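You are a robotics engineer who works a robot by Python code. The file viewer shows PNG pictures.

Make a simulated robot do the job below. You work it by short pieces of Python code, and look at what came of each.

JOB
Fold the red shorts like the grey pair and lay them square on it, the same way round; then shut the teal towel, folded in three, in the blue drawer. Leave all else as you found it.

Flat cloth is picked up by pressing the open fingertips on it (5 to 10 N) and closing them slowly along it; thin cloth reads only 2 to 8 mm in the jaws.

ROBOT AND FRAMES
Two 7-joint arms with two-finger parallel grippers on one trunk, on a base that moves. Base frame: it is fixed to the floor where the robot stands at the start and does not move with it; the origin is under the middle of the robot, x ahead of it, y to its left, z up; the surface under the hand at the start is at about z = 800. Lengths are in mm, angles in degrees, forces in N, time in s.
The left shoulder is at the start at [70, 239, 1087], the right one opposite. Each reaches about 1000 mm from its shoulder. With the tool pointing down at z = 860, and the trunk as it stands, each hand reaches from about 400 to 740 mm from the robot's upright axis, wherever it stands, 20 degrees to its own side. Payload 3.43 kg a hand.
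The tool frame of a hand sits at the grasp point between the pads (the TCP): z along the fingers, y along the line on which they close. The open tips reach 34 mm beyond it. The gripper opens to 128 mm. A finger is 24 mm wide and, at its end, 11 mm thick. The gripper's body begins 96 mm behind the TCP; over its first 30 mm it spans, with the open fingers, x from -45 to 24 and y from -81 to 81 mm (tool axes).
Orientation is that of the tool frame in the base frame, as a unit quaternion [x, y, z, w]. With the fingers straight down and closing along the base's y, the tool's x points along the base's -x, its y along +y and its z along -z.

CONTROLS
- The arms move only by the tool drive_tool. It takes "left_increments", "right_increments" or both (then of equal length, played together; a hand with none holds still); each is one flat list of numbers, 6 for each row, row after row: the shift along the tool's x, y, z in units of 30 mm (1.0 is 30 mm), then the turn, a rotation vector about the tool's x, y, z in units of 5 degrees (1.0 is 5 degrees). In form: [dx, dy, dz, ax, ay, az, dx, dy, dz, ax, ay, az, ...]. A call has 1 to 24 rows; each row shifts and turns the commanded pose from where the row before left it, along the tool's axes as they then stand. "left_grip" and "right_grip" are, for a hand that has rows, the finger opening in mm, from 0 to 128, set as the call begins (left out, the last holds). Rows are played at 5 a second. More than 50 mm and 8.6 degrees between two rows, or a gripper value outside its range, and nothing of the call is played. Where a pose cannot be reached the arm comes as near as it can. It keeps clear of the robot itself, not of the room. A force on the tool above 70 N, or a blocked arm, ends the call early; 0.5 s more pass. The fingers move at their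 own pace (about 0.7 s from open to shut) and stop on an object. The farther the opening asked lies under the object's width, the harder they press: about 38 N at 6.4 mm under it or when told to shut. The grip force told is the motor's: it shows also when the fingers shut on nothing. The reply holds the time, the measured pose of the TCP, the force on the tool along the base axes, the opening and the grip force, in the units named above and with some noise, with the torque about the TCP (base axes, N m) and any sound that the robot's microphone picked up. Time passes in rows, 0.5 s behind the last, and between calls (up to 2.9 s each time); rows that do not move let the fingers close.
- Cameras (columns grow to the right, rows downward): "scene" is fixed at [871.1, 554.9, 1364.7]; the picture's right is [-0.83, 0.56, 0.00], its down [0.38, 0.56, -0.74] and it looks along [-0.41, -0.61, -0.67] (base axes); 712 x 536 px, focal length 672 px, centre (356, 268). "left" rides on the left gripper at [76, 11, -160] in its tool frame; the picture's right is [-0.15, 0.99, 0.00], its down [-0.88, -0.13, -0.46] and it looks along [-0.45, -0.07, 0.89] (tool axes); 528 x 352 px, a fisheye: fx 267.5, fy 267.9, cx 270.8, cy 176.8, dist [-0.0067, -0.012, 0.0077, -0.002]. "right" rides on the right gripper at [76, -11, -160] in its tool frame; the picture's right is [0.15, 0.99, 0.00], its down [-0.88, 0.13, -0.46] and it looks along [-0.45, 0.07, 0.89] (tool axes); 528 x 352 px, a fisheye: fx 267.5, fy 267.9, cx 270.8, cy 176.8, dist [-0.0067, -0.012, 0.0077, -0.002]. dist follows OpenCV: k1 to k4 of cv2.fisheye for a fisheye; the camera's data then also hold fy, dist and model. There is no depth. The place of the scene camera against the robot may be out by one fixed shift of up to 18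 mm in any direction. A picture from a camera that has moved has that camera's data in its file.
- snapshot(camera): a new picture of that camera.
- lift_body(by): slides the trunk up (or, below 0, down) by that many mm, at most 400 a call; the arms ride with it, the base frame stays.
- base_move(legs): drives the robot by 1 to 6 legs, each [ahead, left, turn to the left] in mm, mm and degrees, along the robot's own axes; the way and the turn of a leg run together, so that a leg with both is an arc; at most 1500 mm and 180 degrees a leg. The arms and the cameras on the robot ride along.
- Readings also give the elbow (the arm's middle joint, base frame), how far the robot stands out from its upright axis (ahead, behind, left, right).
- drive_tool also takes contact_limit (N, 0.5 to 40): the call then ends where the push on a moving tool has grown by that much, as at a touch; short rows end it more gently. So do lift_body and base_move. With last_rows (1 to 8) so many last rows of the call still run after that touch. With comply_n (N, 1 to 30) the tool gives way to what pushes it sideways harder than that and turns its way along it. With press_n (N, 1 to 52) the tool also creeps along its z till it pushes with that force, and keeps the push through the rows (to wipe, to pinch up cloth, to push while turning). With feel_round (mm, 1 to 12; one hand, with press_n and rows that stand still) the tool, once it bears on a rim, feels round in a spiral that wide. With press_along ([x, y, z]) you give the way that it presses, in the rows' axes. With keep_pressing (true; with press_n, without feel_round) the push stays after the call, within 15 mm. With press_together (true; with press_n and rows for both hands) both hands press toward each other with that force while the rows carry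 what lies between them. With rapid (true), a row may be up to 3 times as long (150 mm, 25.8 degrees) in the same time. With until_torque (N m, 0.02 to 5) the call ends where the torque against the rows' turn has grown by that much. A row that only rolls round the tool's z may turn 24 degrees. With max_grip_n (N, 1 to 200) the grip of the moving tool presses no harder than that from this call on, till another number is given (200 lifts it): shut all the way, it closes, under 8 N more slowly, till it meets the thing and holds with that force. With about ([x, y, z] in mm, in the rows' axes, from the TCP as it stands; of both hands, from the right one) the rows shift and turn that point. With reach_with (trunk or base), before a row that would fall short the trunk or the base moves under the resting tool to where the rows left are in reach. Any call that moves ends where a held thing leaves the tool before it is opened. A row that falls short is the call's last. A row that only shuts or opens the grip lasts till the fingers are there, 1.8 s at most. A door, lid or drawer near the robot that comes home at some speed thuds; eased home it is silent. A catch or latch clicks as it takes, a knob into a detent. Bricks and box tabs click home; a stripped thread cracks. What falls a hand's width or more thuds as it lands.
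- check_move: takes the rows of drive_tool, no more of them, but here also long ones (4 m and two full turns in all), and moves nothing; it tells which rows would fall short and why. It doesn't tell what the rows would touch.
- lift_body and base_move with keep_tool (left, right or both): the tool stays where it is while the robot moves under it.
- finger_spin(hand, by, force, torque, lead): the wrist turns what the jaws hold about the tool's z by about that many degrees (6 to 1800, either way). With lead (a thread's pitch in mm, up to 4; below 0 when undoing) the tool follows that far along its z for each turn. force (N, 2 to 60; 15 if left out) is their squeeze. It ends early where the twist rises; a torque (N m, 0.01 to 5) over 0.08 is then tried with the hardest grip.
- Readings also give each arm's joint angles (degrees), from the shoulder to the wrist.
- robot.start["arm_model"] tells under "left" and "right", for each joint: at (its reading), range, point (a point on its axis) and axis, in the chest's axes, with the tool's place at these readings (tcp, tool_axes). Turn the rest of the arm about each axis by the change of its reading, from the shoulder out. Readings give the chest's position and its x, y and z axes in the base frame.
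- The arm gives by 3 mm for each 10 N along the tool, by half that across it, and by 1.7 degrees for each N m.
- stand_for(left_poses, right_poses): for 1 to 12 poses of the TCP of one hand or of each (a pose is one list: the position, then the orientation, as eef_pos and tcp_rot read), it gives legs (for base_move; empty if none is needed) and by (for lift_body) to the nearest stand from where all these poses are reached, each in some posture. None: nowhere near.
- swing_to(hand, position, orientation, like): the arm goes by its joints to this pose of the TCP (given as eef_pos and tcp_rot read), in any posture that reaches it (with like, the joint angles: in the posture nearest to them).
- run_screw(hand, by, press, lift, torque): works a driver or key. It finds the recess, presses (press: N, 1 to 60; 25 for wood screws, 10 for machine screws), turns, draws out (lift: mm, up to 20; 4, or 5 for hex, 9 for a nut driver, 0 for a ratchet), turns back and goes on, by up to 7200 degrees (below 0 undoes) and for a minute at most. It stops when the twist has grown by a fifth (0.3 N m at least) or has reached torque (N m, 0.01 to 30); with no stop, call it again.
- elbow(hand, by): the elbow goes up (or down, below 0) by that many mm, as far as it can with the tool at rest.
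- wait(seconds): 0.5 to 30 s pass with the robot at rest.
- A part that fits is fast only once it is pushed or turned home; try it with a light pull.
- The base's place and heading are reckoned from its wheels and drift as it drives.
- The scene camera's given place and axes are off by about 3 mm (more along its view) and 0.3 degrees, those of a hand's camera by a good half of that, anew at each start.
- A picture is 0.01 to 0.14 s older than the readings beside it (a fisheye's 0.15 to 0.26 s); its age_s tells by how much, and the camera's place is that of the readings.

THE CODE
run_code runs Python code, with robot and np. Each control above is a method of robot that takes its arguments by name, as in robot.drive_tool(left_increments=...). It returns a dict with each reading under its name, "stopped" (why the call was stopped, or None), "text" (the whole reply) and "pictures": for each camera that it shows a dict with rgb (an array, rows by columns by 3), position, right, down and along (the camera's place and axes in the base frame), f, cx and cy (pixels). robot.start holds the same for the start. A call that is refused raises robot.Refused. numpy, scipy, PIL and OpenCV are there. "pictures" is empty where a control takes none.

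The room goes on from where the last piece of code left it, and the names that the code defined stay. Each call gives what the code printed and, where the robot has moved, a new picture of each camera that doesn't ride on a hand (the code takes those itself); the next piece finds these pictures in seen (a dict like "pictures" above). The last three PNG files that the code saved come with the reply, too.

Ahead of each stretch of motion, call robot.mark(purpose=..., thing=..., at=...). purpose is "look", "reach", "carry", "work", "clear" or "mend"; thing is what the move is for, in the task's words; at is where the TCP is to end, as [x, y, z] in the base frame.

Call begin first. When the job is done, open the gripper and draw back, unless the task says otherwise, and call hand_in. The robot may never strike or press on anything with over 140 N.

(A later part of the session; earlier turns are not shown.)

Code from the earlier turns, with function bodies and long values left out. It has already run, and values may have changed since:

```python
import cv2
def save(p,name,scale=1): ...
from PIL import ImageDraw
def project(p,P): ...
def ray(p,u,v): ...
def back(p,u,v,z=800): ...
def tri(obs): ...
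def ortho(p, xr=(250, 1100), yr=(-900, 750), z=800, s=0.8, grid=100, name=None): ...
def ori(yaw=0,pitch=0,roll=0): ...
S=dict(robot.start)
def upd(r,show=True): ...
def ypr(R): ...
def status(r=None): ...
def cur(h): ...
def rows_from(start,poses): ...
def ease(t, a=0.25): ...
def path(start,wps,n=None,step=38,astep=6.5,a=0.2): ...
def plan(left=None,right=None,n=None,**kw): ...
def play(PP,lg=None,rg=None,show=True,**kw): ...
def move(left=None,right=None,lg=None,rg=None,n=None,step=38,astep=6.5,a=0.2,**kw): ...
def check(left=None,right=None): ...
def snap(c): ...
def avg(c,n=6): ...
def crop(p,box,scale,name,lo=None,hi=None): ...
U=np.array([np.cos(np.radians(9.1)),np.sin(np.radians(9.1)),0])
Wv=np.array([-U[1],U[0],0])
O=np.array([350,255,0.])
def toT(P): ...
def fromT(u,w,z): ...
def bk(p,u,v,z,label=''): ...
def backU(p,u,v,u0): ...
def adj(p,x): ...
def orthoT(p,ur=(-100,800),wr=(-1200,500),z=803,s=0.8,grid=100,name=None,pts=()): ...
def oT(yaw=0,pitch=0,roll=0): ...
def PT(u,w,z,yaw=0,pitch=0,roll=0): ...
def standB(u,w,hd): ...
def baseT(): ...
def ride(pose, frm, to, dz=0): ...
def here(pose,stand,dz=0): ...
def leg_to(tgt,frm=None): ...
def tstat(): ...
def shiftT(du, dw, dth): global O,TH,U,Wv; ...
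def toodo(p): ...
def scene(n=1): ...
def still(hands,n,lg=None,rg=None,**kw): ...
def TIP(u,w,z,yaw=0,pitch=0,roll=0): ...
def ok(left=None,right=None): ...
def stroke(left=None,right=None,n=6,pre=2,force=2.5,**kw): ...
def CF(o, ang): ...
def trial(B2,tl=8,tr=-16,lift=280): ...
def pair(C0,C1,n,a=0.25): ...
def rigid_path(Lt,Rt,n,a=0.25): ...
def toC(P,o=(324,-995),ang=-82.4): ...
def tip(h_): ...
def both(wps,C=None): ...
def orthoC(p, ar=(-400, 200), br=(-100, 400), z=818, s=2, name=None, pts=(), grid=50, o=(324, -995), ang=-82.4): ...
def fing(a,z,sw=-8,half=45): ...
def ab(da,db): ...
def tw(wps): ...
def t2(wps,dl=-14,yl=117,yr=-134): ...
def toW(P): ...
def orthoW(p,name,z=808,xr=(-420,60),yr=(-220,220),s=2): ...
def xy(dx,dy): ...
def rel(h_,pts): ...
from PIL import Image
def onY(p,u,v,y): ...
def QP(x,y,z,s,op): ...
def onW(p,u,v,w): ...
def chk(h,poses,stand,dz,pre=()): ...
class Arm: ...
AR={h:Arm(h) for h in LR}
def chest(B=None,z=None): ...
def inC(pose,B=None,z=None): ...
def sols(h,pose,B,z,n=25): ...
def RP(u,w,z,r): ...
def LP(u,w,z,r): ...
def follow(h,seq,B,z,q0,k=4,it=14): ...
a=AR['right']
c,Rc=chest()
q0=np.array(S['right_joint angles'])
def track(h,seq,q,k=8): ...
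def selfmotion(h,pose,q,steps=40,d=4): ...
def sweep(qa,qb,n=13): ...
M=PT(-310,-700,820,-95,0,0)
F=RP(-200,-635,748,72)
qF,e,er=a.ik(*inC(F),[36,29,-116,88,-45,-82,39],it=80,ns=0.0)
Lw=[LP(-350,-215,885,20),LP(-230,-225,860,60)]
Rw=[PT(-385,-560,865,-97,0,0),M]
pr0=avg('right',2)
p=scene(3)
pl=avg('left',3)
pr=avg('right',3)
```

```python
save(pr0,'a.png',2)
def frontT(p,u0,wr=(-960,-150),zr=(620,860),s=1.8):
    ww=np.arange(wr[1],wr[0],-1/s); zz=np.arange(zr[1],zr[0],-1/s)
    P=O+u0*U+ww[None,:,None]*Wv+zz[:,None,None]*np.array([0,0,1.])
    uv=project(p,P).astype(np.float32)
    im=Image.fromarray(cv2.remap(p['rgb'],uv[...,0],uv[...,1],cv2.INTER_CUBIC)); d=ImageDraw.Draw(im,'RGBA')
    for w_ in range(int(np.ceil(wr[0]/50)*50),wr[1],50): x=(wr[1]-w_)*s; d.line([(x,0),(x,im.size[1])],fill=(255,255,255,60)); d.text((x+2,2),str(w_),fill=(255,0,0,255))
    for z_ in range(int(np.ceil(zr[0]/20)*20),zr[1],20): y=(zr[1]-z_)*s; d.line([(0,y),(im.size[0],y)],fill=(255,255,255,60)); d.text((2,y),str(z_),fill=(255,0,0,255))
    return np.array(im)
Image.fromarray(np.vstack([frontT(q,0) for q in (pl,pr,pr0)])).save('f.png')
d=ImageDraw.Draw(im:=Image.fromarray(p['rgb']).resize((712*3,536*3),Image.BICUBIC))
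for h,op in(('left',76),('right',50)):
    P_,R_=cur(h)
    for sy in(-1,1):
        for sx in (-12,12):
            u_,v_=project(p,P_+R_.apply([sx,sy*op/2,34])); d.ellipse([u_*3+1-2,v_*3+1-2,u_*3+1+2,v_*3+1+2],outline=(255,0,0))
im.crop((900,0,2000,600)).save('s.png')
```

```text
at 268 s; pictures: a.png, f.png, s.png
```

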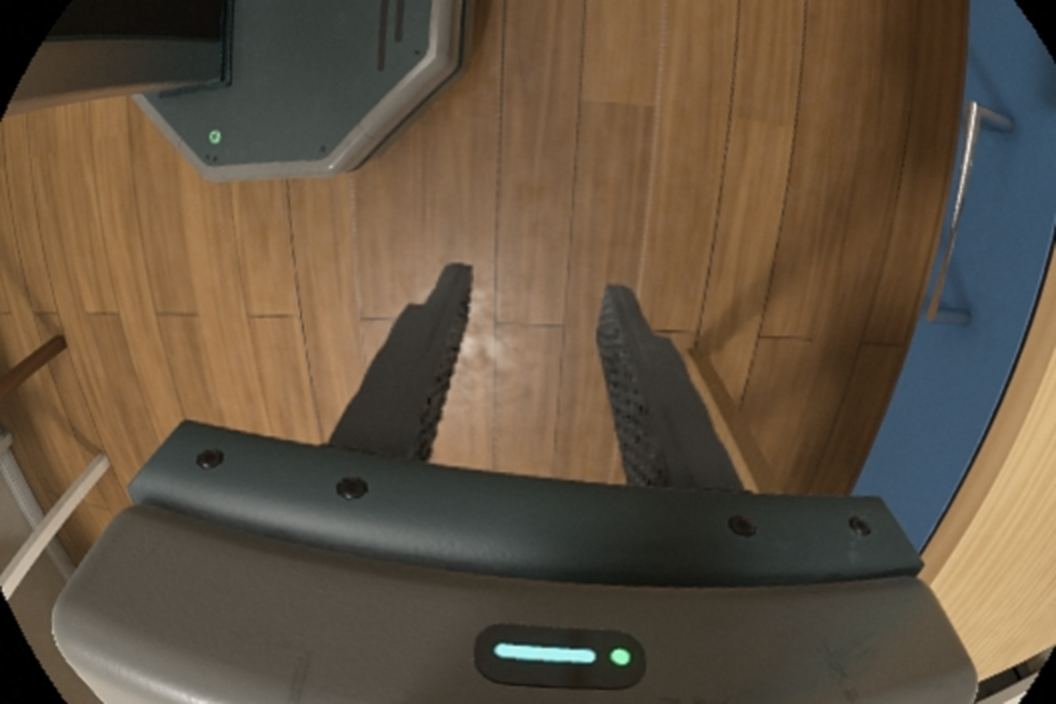

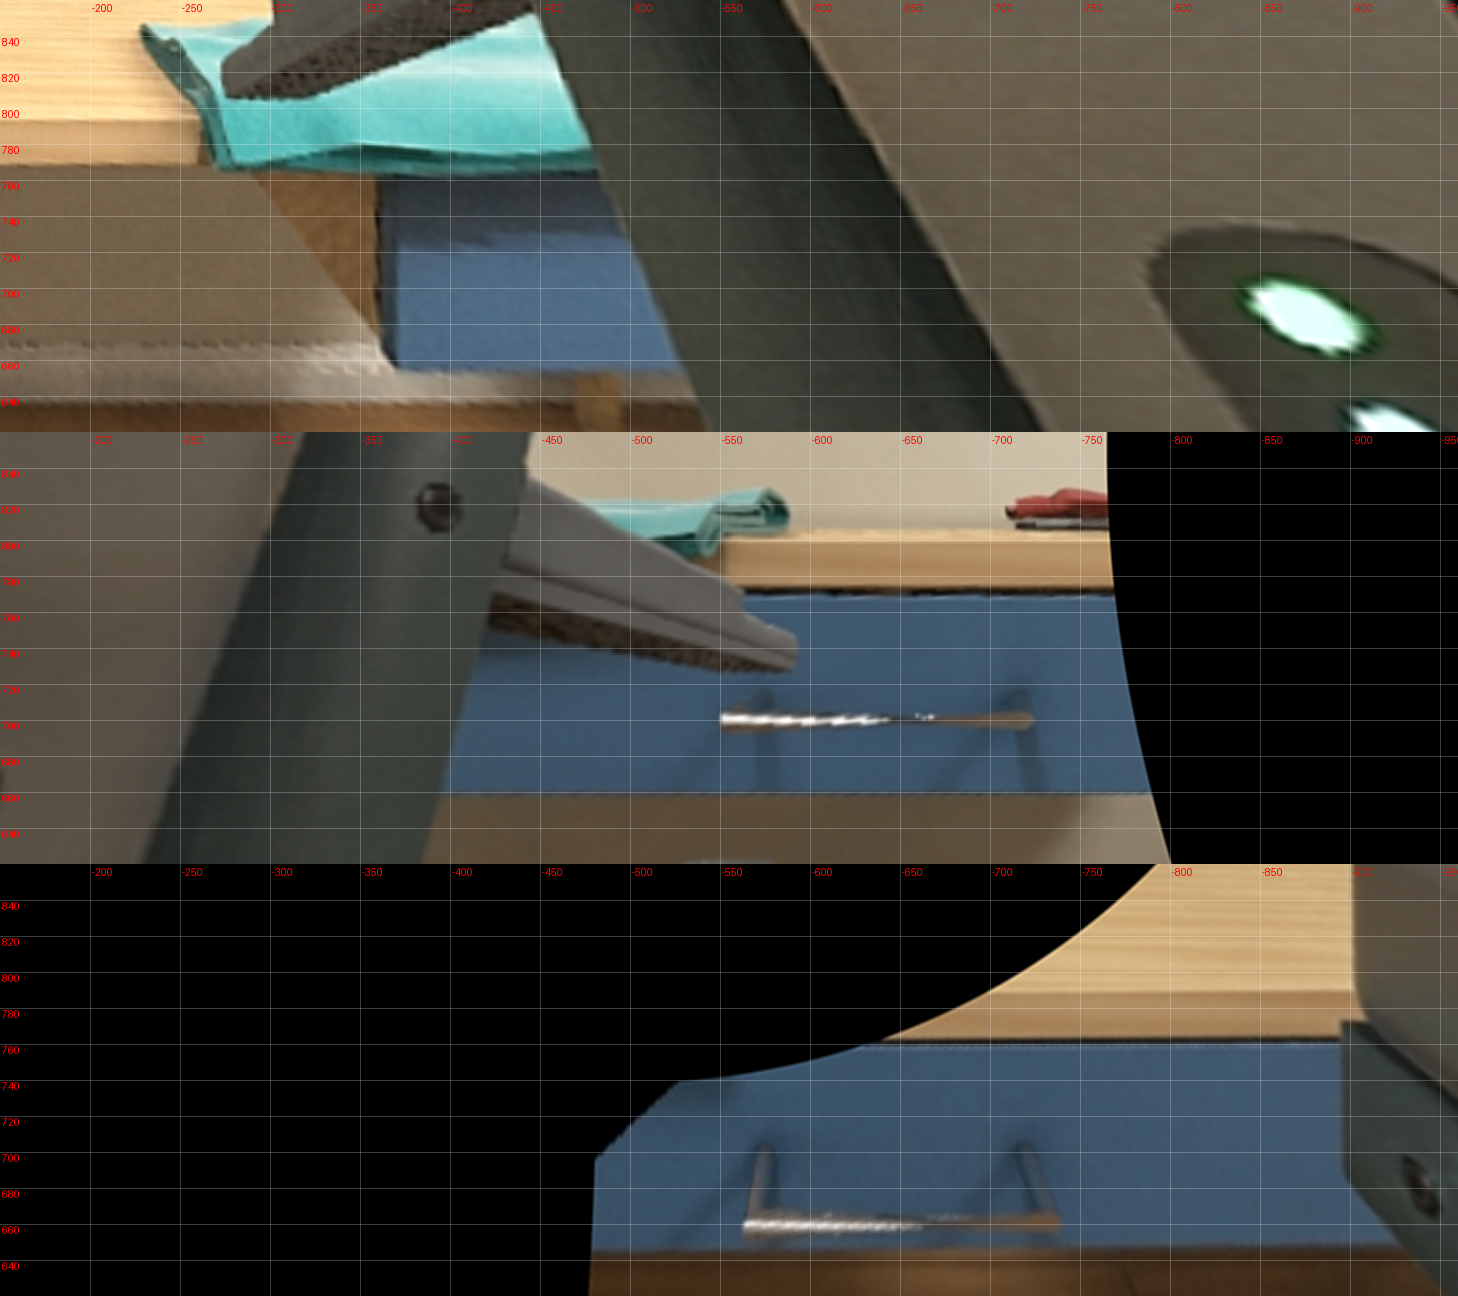

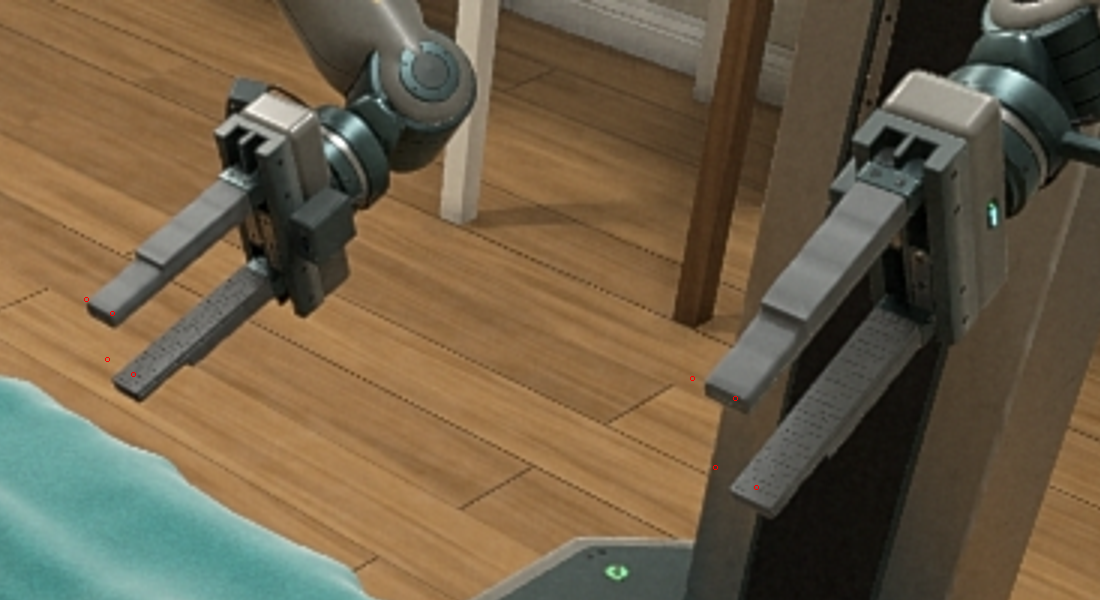

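```python
h2=lambda x,y:(x/2-.25,y/2-.25)
for nm,a_,b_ in (('bar -w',(536,82),(932,321)),('bar +w',(503,319),(975,102)),('post -w',(518,90),(964,317)),('post +w',(493,293),(1006,126))):
    r=tri([(pr,*h2(*a_)),(pr0,*h2(*b_))]); print(nm,toT(r[0]).round(1),r[1])
# table's top edge: rectified at z=800
ims=[np.array(orthoT(q,ur=(-60,40),wr=(-1150,50),z=800,s=1.3,grid=50)) for q in (p,pl,pr0)]
Image.fromarray(np.vstack(ims)).resize((1560,780),Image.BICUBIC).save('o3.png')
Image.fromarray(np.vstack([frontT(q,-11) for q in (pl,pr,pr0)])).save('f.png')
```

```text
bar -w [ -49.9 -719.9  715.5] [array([0.2, 0.4]), array([0. , 0.4])]
bar +w [ -54.6 -574.1  716.8] [array([0.3, 0.7]), array([0.3, 0.7])]
post -w [ -19.5 -714.   716.6] [array([0.2, 0.6]), array([0. , 0.6])]
post +w [ -21.2 -579.3  716.4] [array([-0. , -0.1]), array([-0. , -0.1])]
at 268 s; pictures: o3.png, f.png
```

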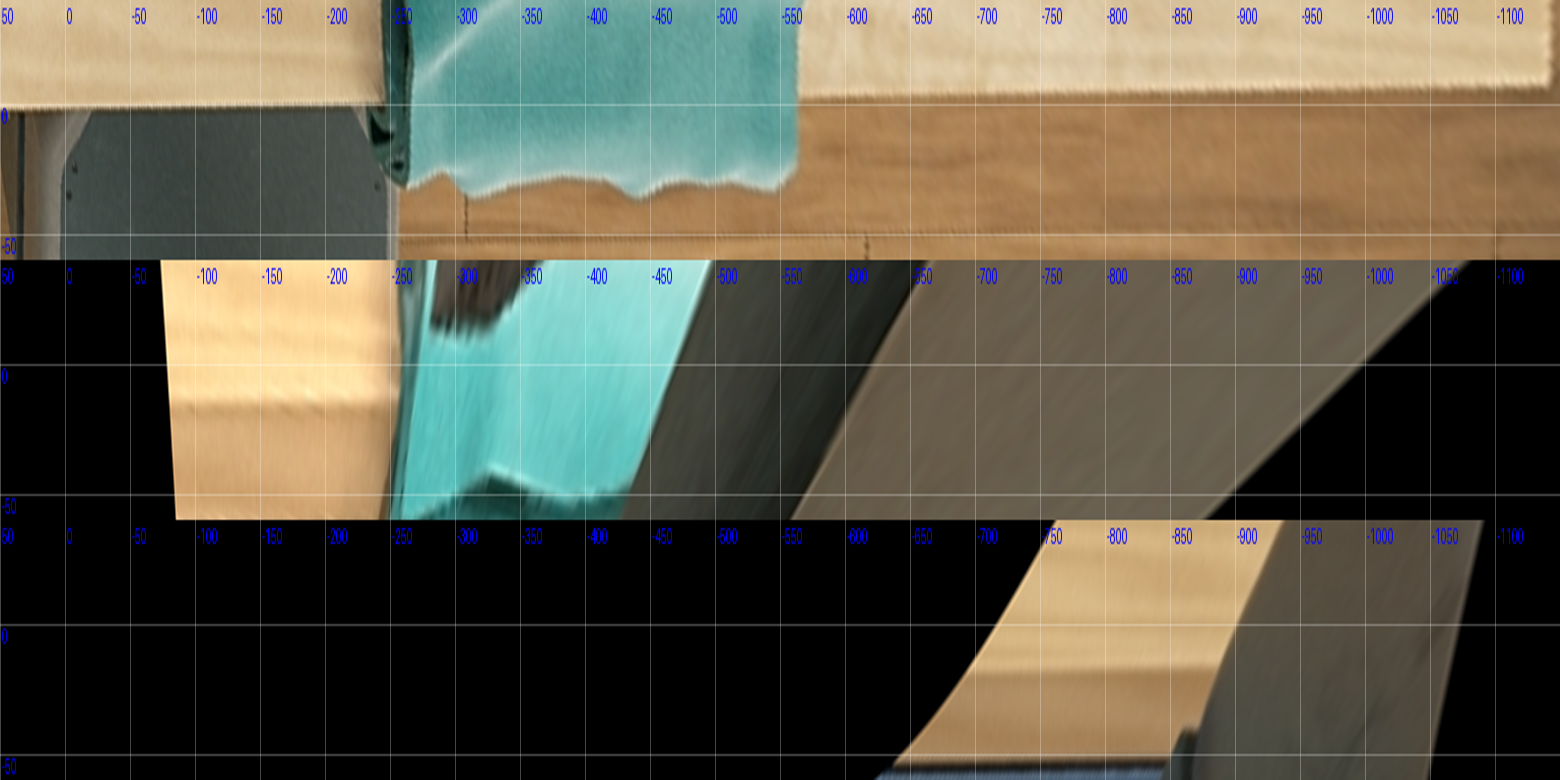

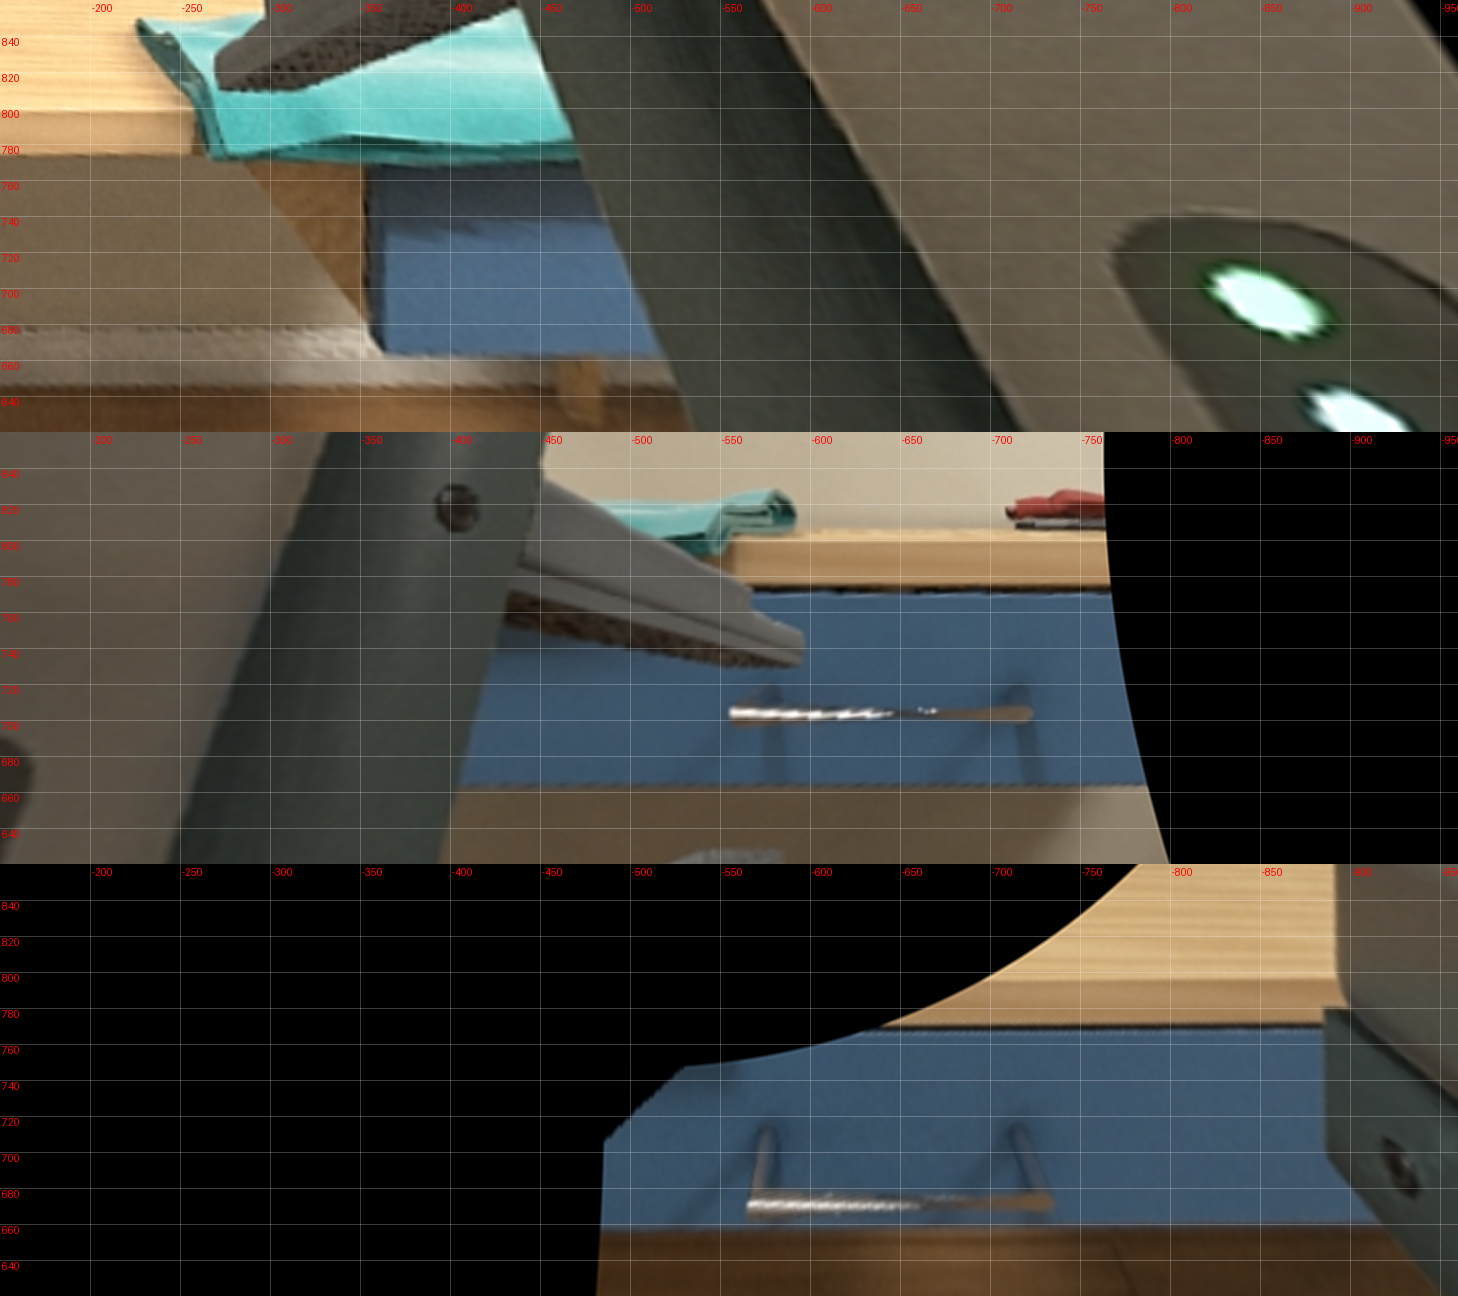

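```python
shiftT(-17,-11,0)
G=RP(-48,-636,719,78)
robot.mark(purpose='reach',thing='blue drawer, handle',at=[float(x) for x in G[0]])
W=[RP(-105,-636,728,77),G]
if ok(None,W):
    move(right=W,rg=40,step=26)
    pr=avg('right',2); save(pr,'b.png',2); tstat()
```

```text
every row is in reach
t 269.5 stopped None base [-280.6, -301.3, 7.1] chest z 1381.5
  left [155.5  -2.5 859.7] ypr [-81.8  -0.   60. ] F [1.  0.2 2.7] w 76.2 g 0.1 q [  42   47 -112  120  -33  -83   23]
  right [ 378.5 -398.   719.5] ypr [ 98.2   0.1 -77.8] F [ 1.7 -0.7 -2. ] w 40.1 g 0.3 q [  37   20 -108   58  -51  -65   51]
  > right joints allow a turn about the tool's z of: [130.0, -240.0]
base T [-686.2 -448.    -1. ]
  left T [-212.4 -213.6  859.7] ypr [-89.9  -0.   60. ] elbow [-406.2   82.2 1141. ]
  right T [ -47.3 -636.6  719.5] ypr [ 90.1   0.1 -77.8] elbow [-384.9 -804.7 1046. ]
at 269 s; pictures: scene, b.png
```

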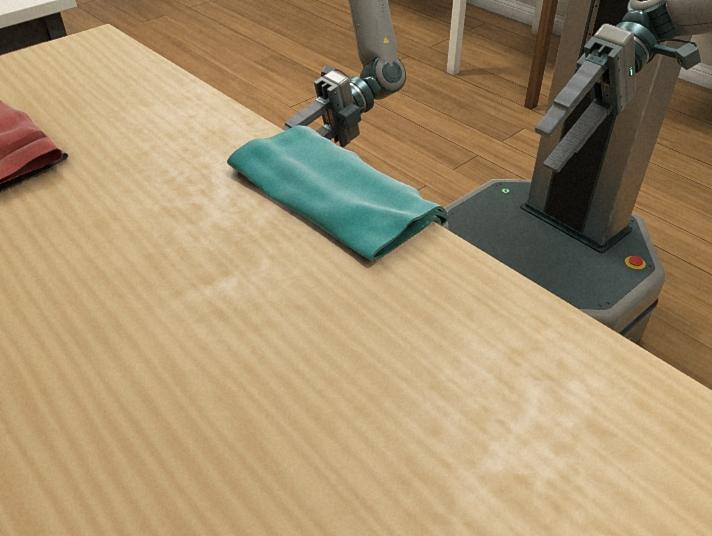

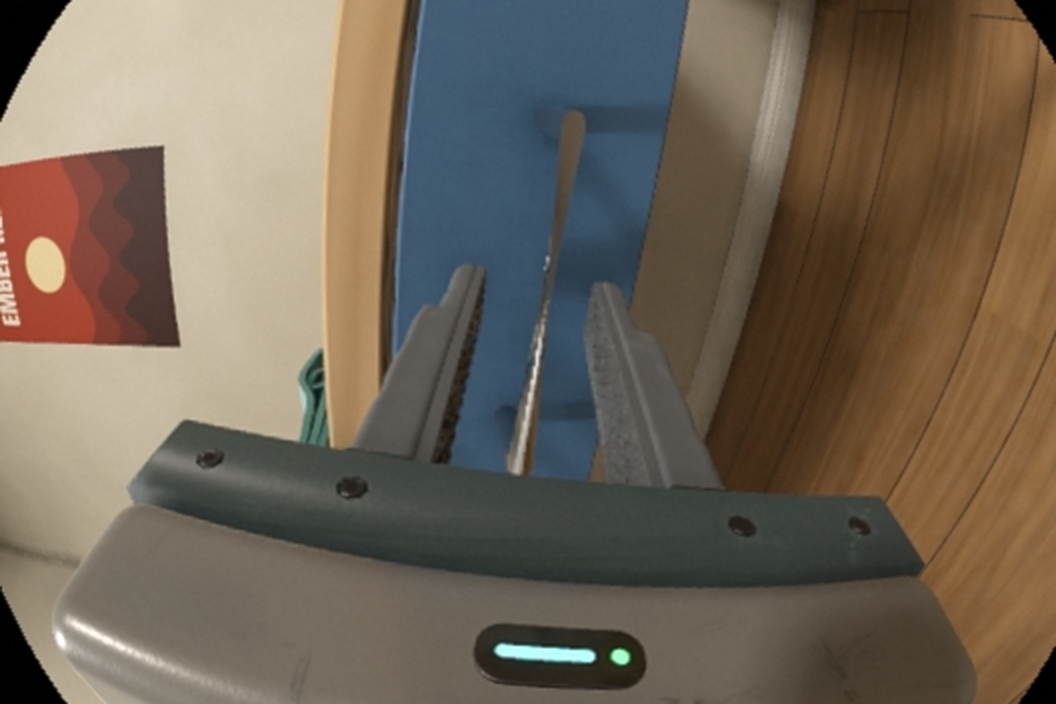

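```python
still(['right'],4,rg=0,max_grip_n=200)
robot.mark(purpose='work',thing='blue drawer: pull open',at=[float(x) for x in RP(-318,-636,719,78)[0]])
def slideR(du,n,**kw):
    P_,R_=cur('right'); v=R_.inv().apply(du*U)/30
    fr=np.diff(np.r_[0,ease(np.arange(1,n+1)/n,0.25)]); rows=[]
    for f in fr: rows+=[float(v[0]*f),float(v[1]*f),float(v[2]*f),0.,0.,0.]
    r=upd(robot.drive_tool(right_increments=rows,**kw)); tstat(); return r
if S['right_gripper_width']>4:
    r=slideR(-190,16,comply_n=8); print(r['text'][-400:])
p=scene(3); pl=avg('left',3); pr=avg('right',3)
save(pl,'a.png',2); crop(p,(200,20,560,290),3,'s.png')
```

```text
t 270.6 stopped None base [-280.6, -301.3, 7.1] chest z 1381.4
  left [155.9  -2.8 859.7] ypr [-81.8  -0.   60. ] F [0.6 0.7 2.6] w 76.2 g 0.1 q [  42   47 -112  120  -33  -83   23]
  right [ 377.3 -398.2  716.1] ypr [ 98.3  -0.1 -77.7] F [ -0.7  -2.  -10.8] w 11.8 g 37.7 q [  37   20 -108   57  -51  -65   51]
  > right joints allow a turn about the tool's z of: [130.0, -240.0]
t 274.3 stopped None base [-280.6, -301.3, 7.1] chest z 1381.6
  left [155.9  -2.7 859.2] ypr [-81.8  -0.   60. ] F [0.8 0.2 2.9] w 76.2 g 0.1 q [  42   47 -112  120  -33  -83   23]
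  right [ 203.2 -423.8  714.6] ypr [ 97.8  -0.1 -82.1] F [18.  -2.5  7.9] w 11.8 g 38.7 q [  24   26 -108   73  -63  -84   46]
  > right joints allow a turn about the tool's z of: [130.0, -230.0]
base T [-686.2 -448.    -1. ]
  left T [-212.  -213.8  859.2] ypr [-89.9  -0.   60. ] elbow [-406.3   81.2 1141. ]
  right T [-224.5 -637.4  714.6] ypr [ 89.7  -0.1 -82.1] elbow [-474.7 -846.4 1013. ]
.8, -108.2, 73.0, -62.7, -84.3, 46.0]
right_elbow: [-15.0, -666.0, 1013.0]
right joints allow a turn about the tool's z of: [130.0, -230.0]
trunk travel left (down, up): [-862.0, 78.0]
robot x, y, heading: [-280.6, -301.3, 7.1]
stands out: [530.0, 300.0, 610.0, 480.0]
chest position: [-279.9, -297.3, 1381.6]
chest axes: [[0.9924, 0.1228, -0.0033], [-0.1228, 0.9924, -0.0004], [0.0032, 0.0008, 1.0]]
at 274 s; pictures: scene, a.png, s.png
```

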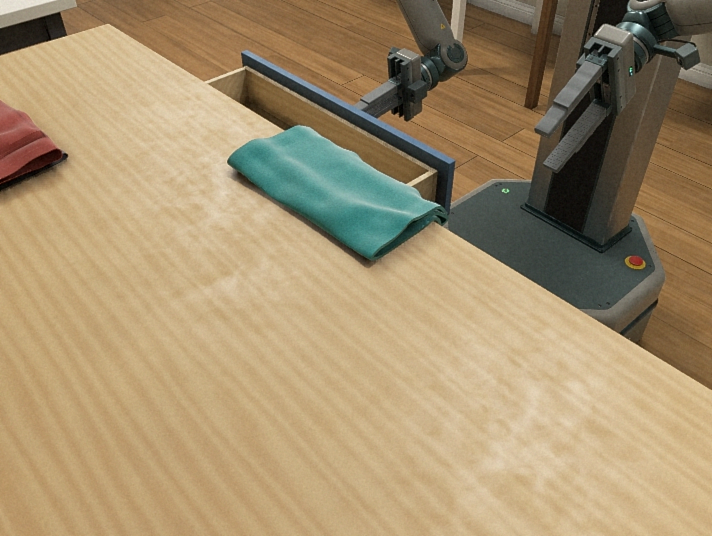

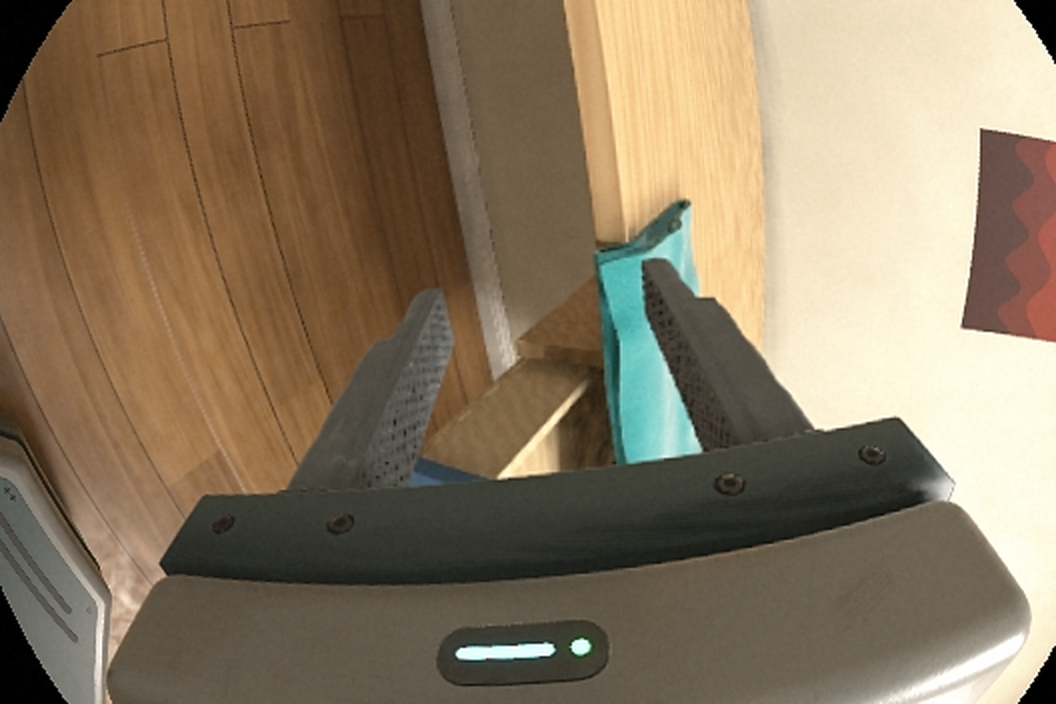

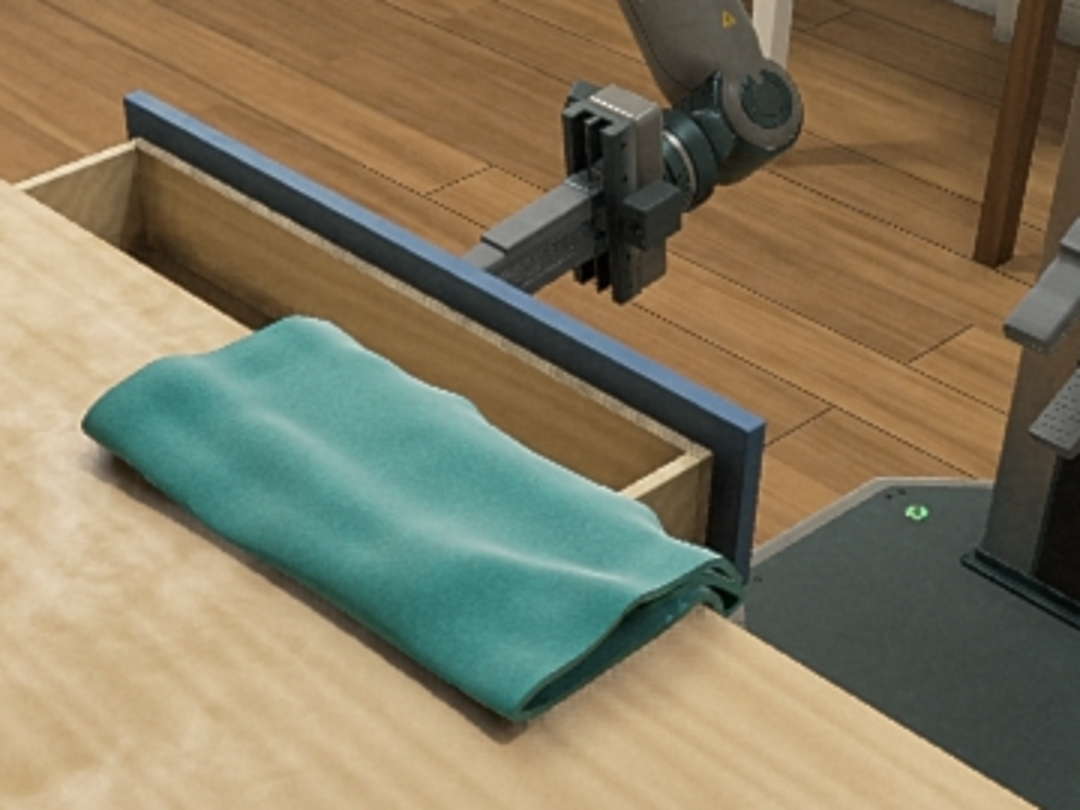

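```python
r=slideR(-112,10,comply_n=8,contact_limit=16); print(r['stopped'])
p=scene(3); pl=avg('left',3); pr=avg('right',3)
save(pl,'a.png',2); crop(p,(200,0,560,270),3,'s.png')
```

```text
t 279.4 stopped None base [-280.6, -301.3, 7.1] chest z 1381.5
  left [156.   -2.6 859.4] ypr [-81.8  -0.   60. ] F [0.6 0.3 2.6] w 76.2 g 0.2 q [  42   47 -112  120  -33  -83   23]
  right [  90.7 -440.4  715.3] ypr [ 97.8  -0.1 -80.4] F [18.   1.5 -2.1] w 11.8 g 37.6 q [  15   29 -109   80  -68  -92   42]
  > right joints allow a turn about the tool's z of: [130.0, -230.0]
base T [-686.2 -448.    -1. ]
  left T [-211.9 -213.8  859.4] ypr [-89.9  -0.   60. ] elbow [-406.2   82.2 1141. ]
  right T [-338.2 -638.   715.3] ypr [ 89.7  -0.1 -80.4] elbow [-534.9 -865.1 1002. ]
None
at 279 s; pictures: scene, a.png, s.png
```

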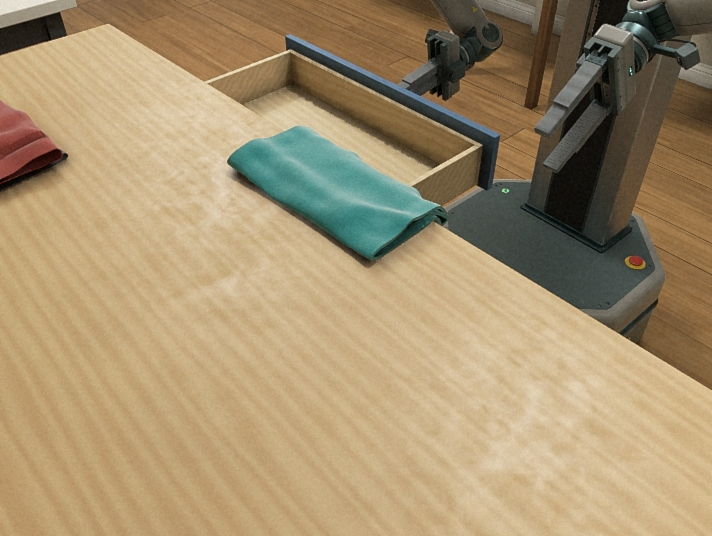

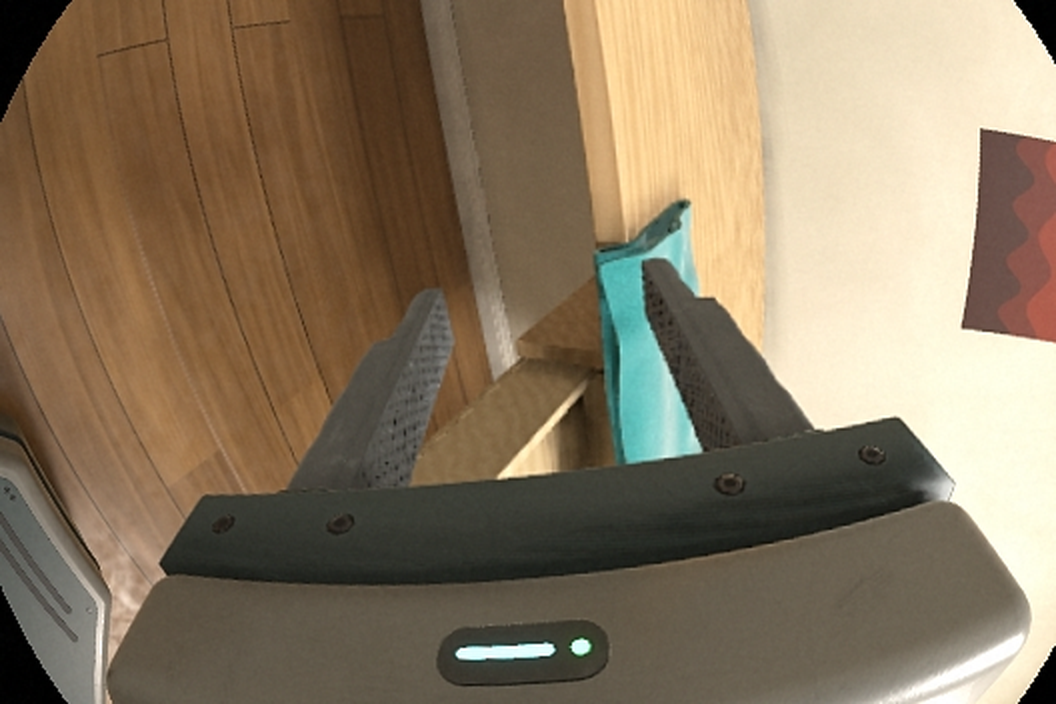

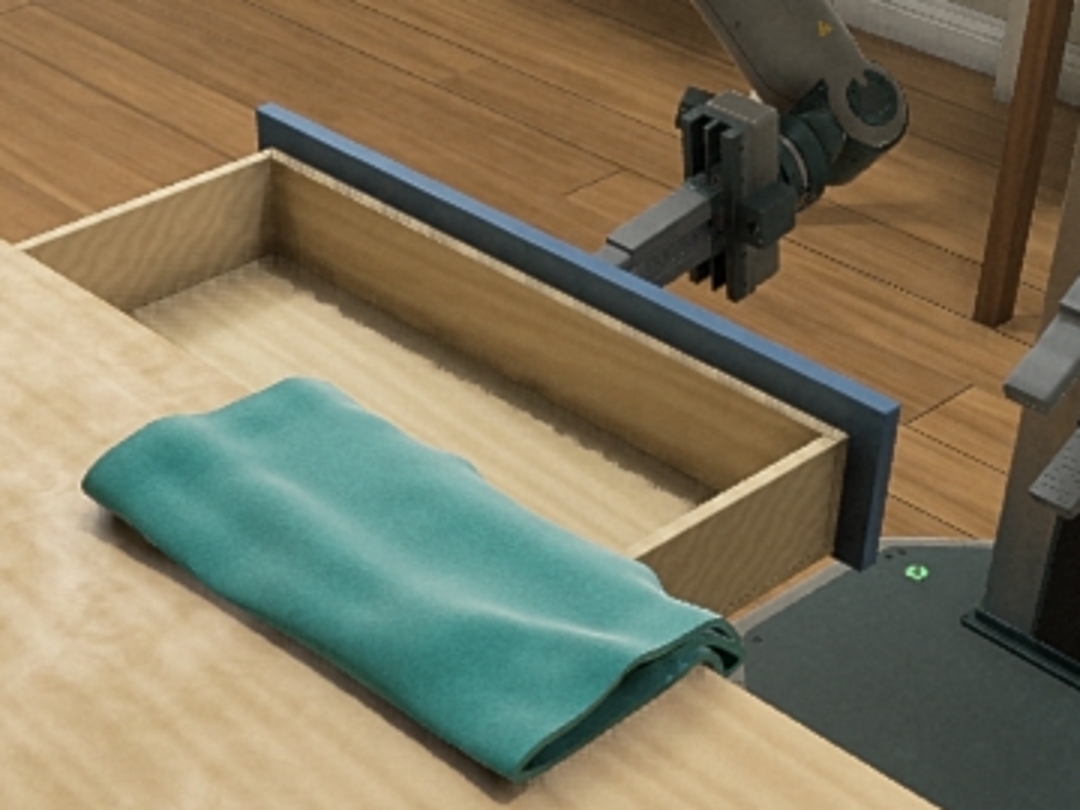

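```python
c3=lambda x,y:(200+x/3-.33,y/3-.33)
def onU(p,u,v,u0):
    a_=toT(back(p,u,v,800)); b_=toT(back(p,u,v,900)); t=(u0-a_[0])/(b_[0]-a_[0]); return (a_+t*(b_-a_)).round(0)
for nm,q in dict(fr_out=(270,103),fr_in=(257,108),fl_out=(901,406),fl_in=(886,414)).items(): print(nm,toT(back(p,*c3(*q),771)).round())
uf=toT(back(p,*c3(886,414),771))[0]; print(uf)
for nm,q in dict(boxTL=(846,434),boxBL=(835,555),panelB=(863,570)).items(): print(nm,onU(p,*c3(*q),uf))
uf2=toT(back(p,*c3(257,108),771))[0]
for nm,q in dict(inTR=(272,157),floorR=(272,256)).items(): print(nm,onU(p,*c3(*q),uf2+10))
print(onU(p,*c3(826,434),uf+10))
orthoT(p,ur=(-340,180),wr=(-950,-200),z=750,s=1.5,grid=50,name='o3.png')
```

```text
fr_out [-273. -899.  771.]
fr_in [-261. -898.  771.]
fl_out [-278. -348.  771.]
fl_in [-265. -348.  771.]
-265.468406756197
boxTL [-265. -372.  747.]
boxBL [-265. -368.  666.]
panelB [-265. -347.  666.]
inTR [-251. -872.  747.]
floorR [-251. -880.  669.]
[-255. -379.  748.]
at 279 s; pictures: o3.png
```

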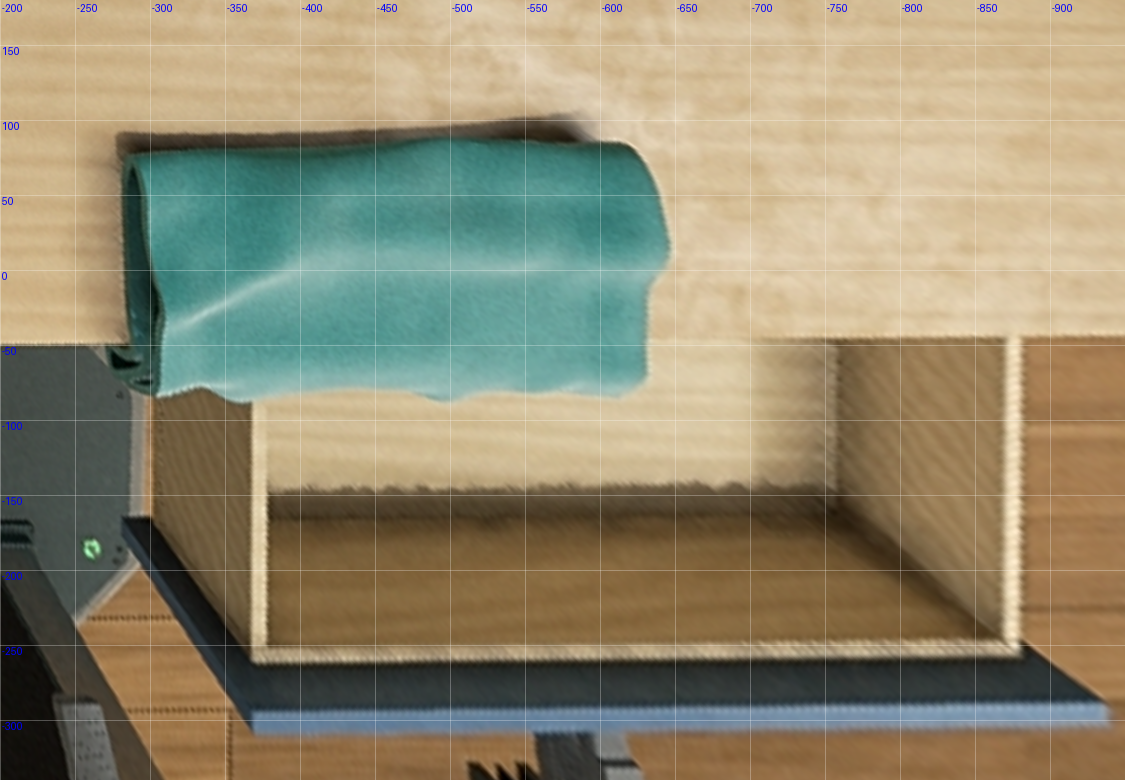

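```python
def LT(u,w,z,r): return TIP(u,w,z,-90,0,r)
def RT(u,w,z,r): return TIP(u,w,z,90,0,-r)
R1=[RP(-368,-638,720,79)]
R2=[RP(-376,-632,765,76),RP(-350,-605,838,70),RP(-260,-555,858,71),RT(-130,-500,832,78),RT(-70,-488,812,80)]
L2=[LT(-172,-222,840,62),LT(-155,-240,836,66),LT(-125,-265,829,72),LT(-95,-290,819,78),LT(-70,-302,812,80)]
print(ok(None,R1+R2),ok(L2))
robot.mark(purpose='clear',thing='blue drawer, handle',at=[float(x) for x in R1[0][0]])
if ok(None,R1+R2):
    still(['right'],1,rg=44)
    move(right=R1,n=3)
    robot.mark(purpose='reach',thing='teal towel, overhanging edge',at=[float(x) for x in RT(-7,-488,805,82)[0]])
    move(L2,R2,lg=74,rg=74,step=34); tstat()
p=scene(3); pl=avg('left',3); pr=avg('right',3)
save(pl,'a.png',2); save(pr,'b.png',2)
```

```text
every row is in reach
every row is in reach
True True
every row is in reach
t 281.5 stopped None base [-280.6, -301.3, 7.1] chest z 1381.5
  left [155.5  -2.7 859.7] ypr [-81.8  -0.   60. ] F [0.8 0.1 2.9] w 76.2 g 0.2 q [  42   47 -112  120  -32  -83   23]
  right [  90.5 -440.8  714.5] ypr [ 98.3  -0.2 -79.6] F [ 1.6 -1.  -2. ] w 43.7 g 0.0 q [  15   29 -109   81  -68  -91   42]
  > right joints allow a turn about the tool's z of: [130.0, -230.0]
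t 283.0 stopped None base [-280.6, -301.3, 7.1] chest z 1381.5
  left [155.5  -2.7 859.8] ypr [-81.8  -0.   60. ] F [1.  0.3 2.3] w 76.2 g 0.0 q [  42   47 -112  120  -32  -83   23]
  right [  50.1 -445.9  718.7] ypr [ 98.3   0.2 -79.2] F [ 2.2 -0.9 -1.9] w 43.7 g 0.1 q [  12   30 -109   83  -70  -94   41]
  > right joints allow a turn about the tool's z of: [130.0, -220.0]
t 287.6 stopped None base [-280.6, -301.3, 7.1] chest z 1381.6
  left [275.6 -75.2 818.2] ypr [-81.9   0.   79.9] F [1.5 0.3 2.3] w 73.3 g 0.1 q [  39   28 -108   88  -47  -82   33]
  right [ 303.9 -258.8  816.6] ypr [ 98.1  -0.2 -79.6] F [ 1.4 -1.  -2.1] w 73.7 g 0.1 q [ 34  16 -98  81 -50 -78  24]
  > left joints allow a turn about the tool's z of: [230.0, -150.0]
  > right joints allow a turn about the tool's z of: [160.0, -220.0]
base T [-686.2 -448.    -1. ]
  left T [-103.7 -302.5  818.2] ypr [-90.    0.   79.9] elbow [-370.9  -39.  1071. ]
  right T [-101.6 -488.2  816.6] ypr [ 90.   -0.2 -79.6] elbow [-396.9 -775.7 1029. ]
at 288 s; pictures: scene, a.png, b.png
```

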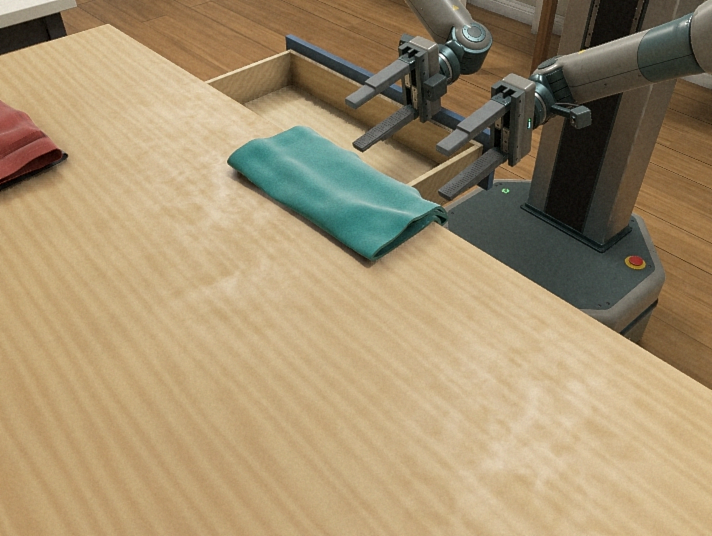

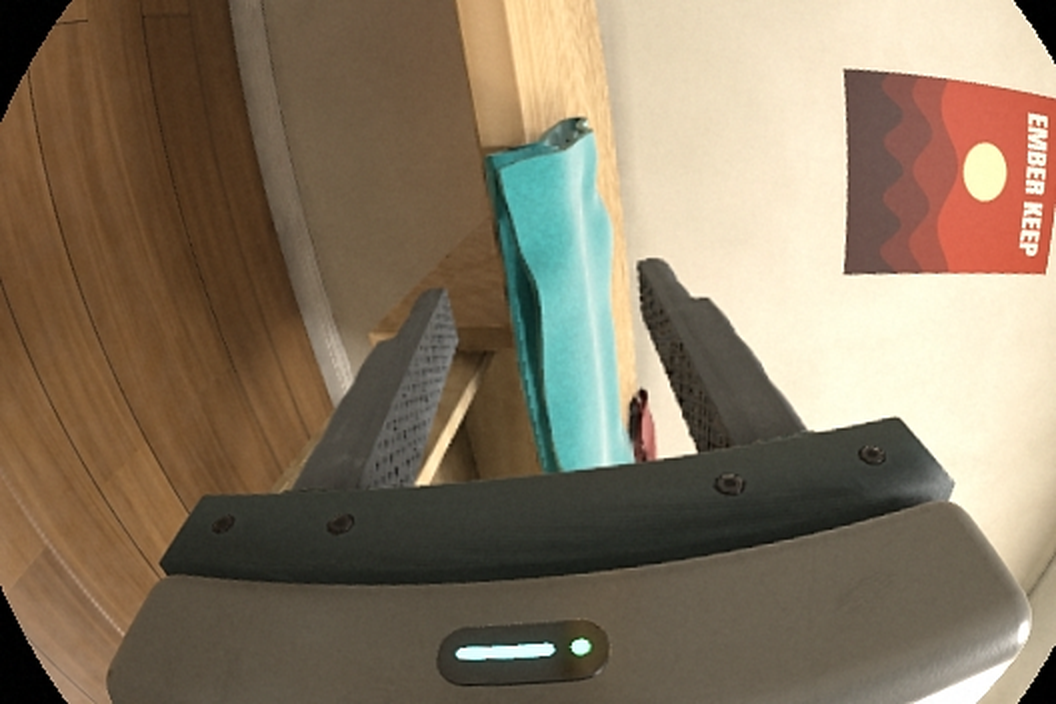

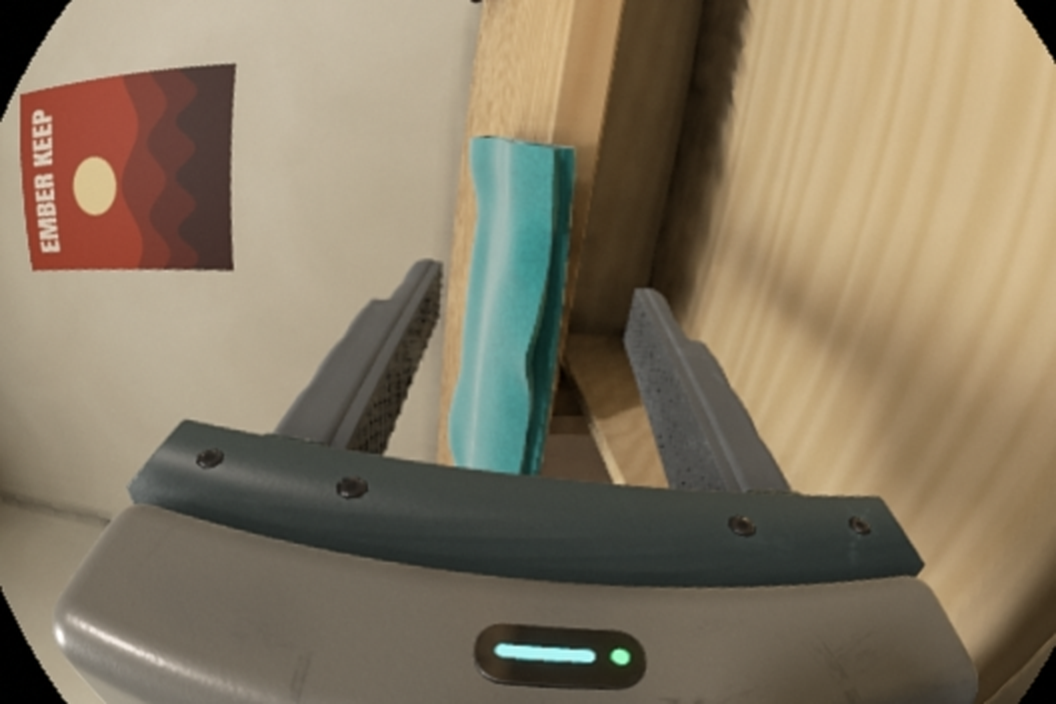

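```python
Image.fromarray(np.vstack([frontT(q,u_,wr=(-620,-180),zr=(740,860),s=3) for q,u_ in ((pl,-22),(pr,-22),(pl,0),(pr,0))])).save('f.png')
ims=[np.array(orthoT(q,ur=(-60,40),wr=(-680,-120),z=800,s=2.5,grid=20)) for q in (pl,pr)]
Image.fromarray(np.vstack(ims)).save('o3.png')
crop(pl,(220,40,340,250),5,'a.png')
```

```text
at 288 s; pictures: f.png, o3.png, a.png
```

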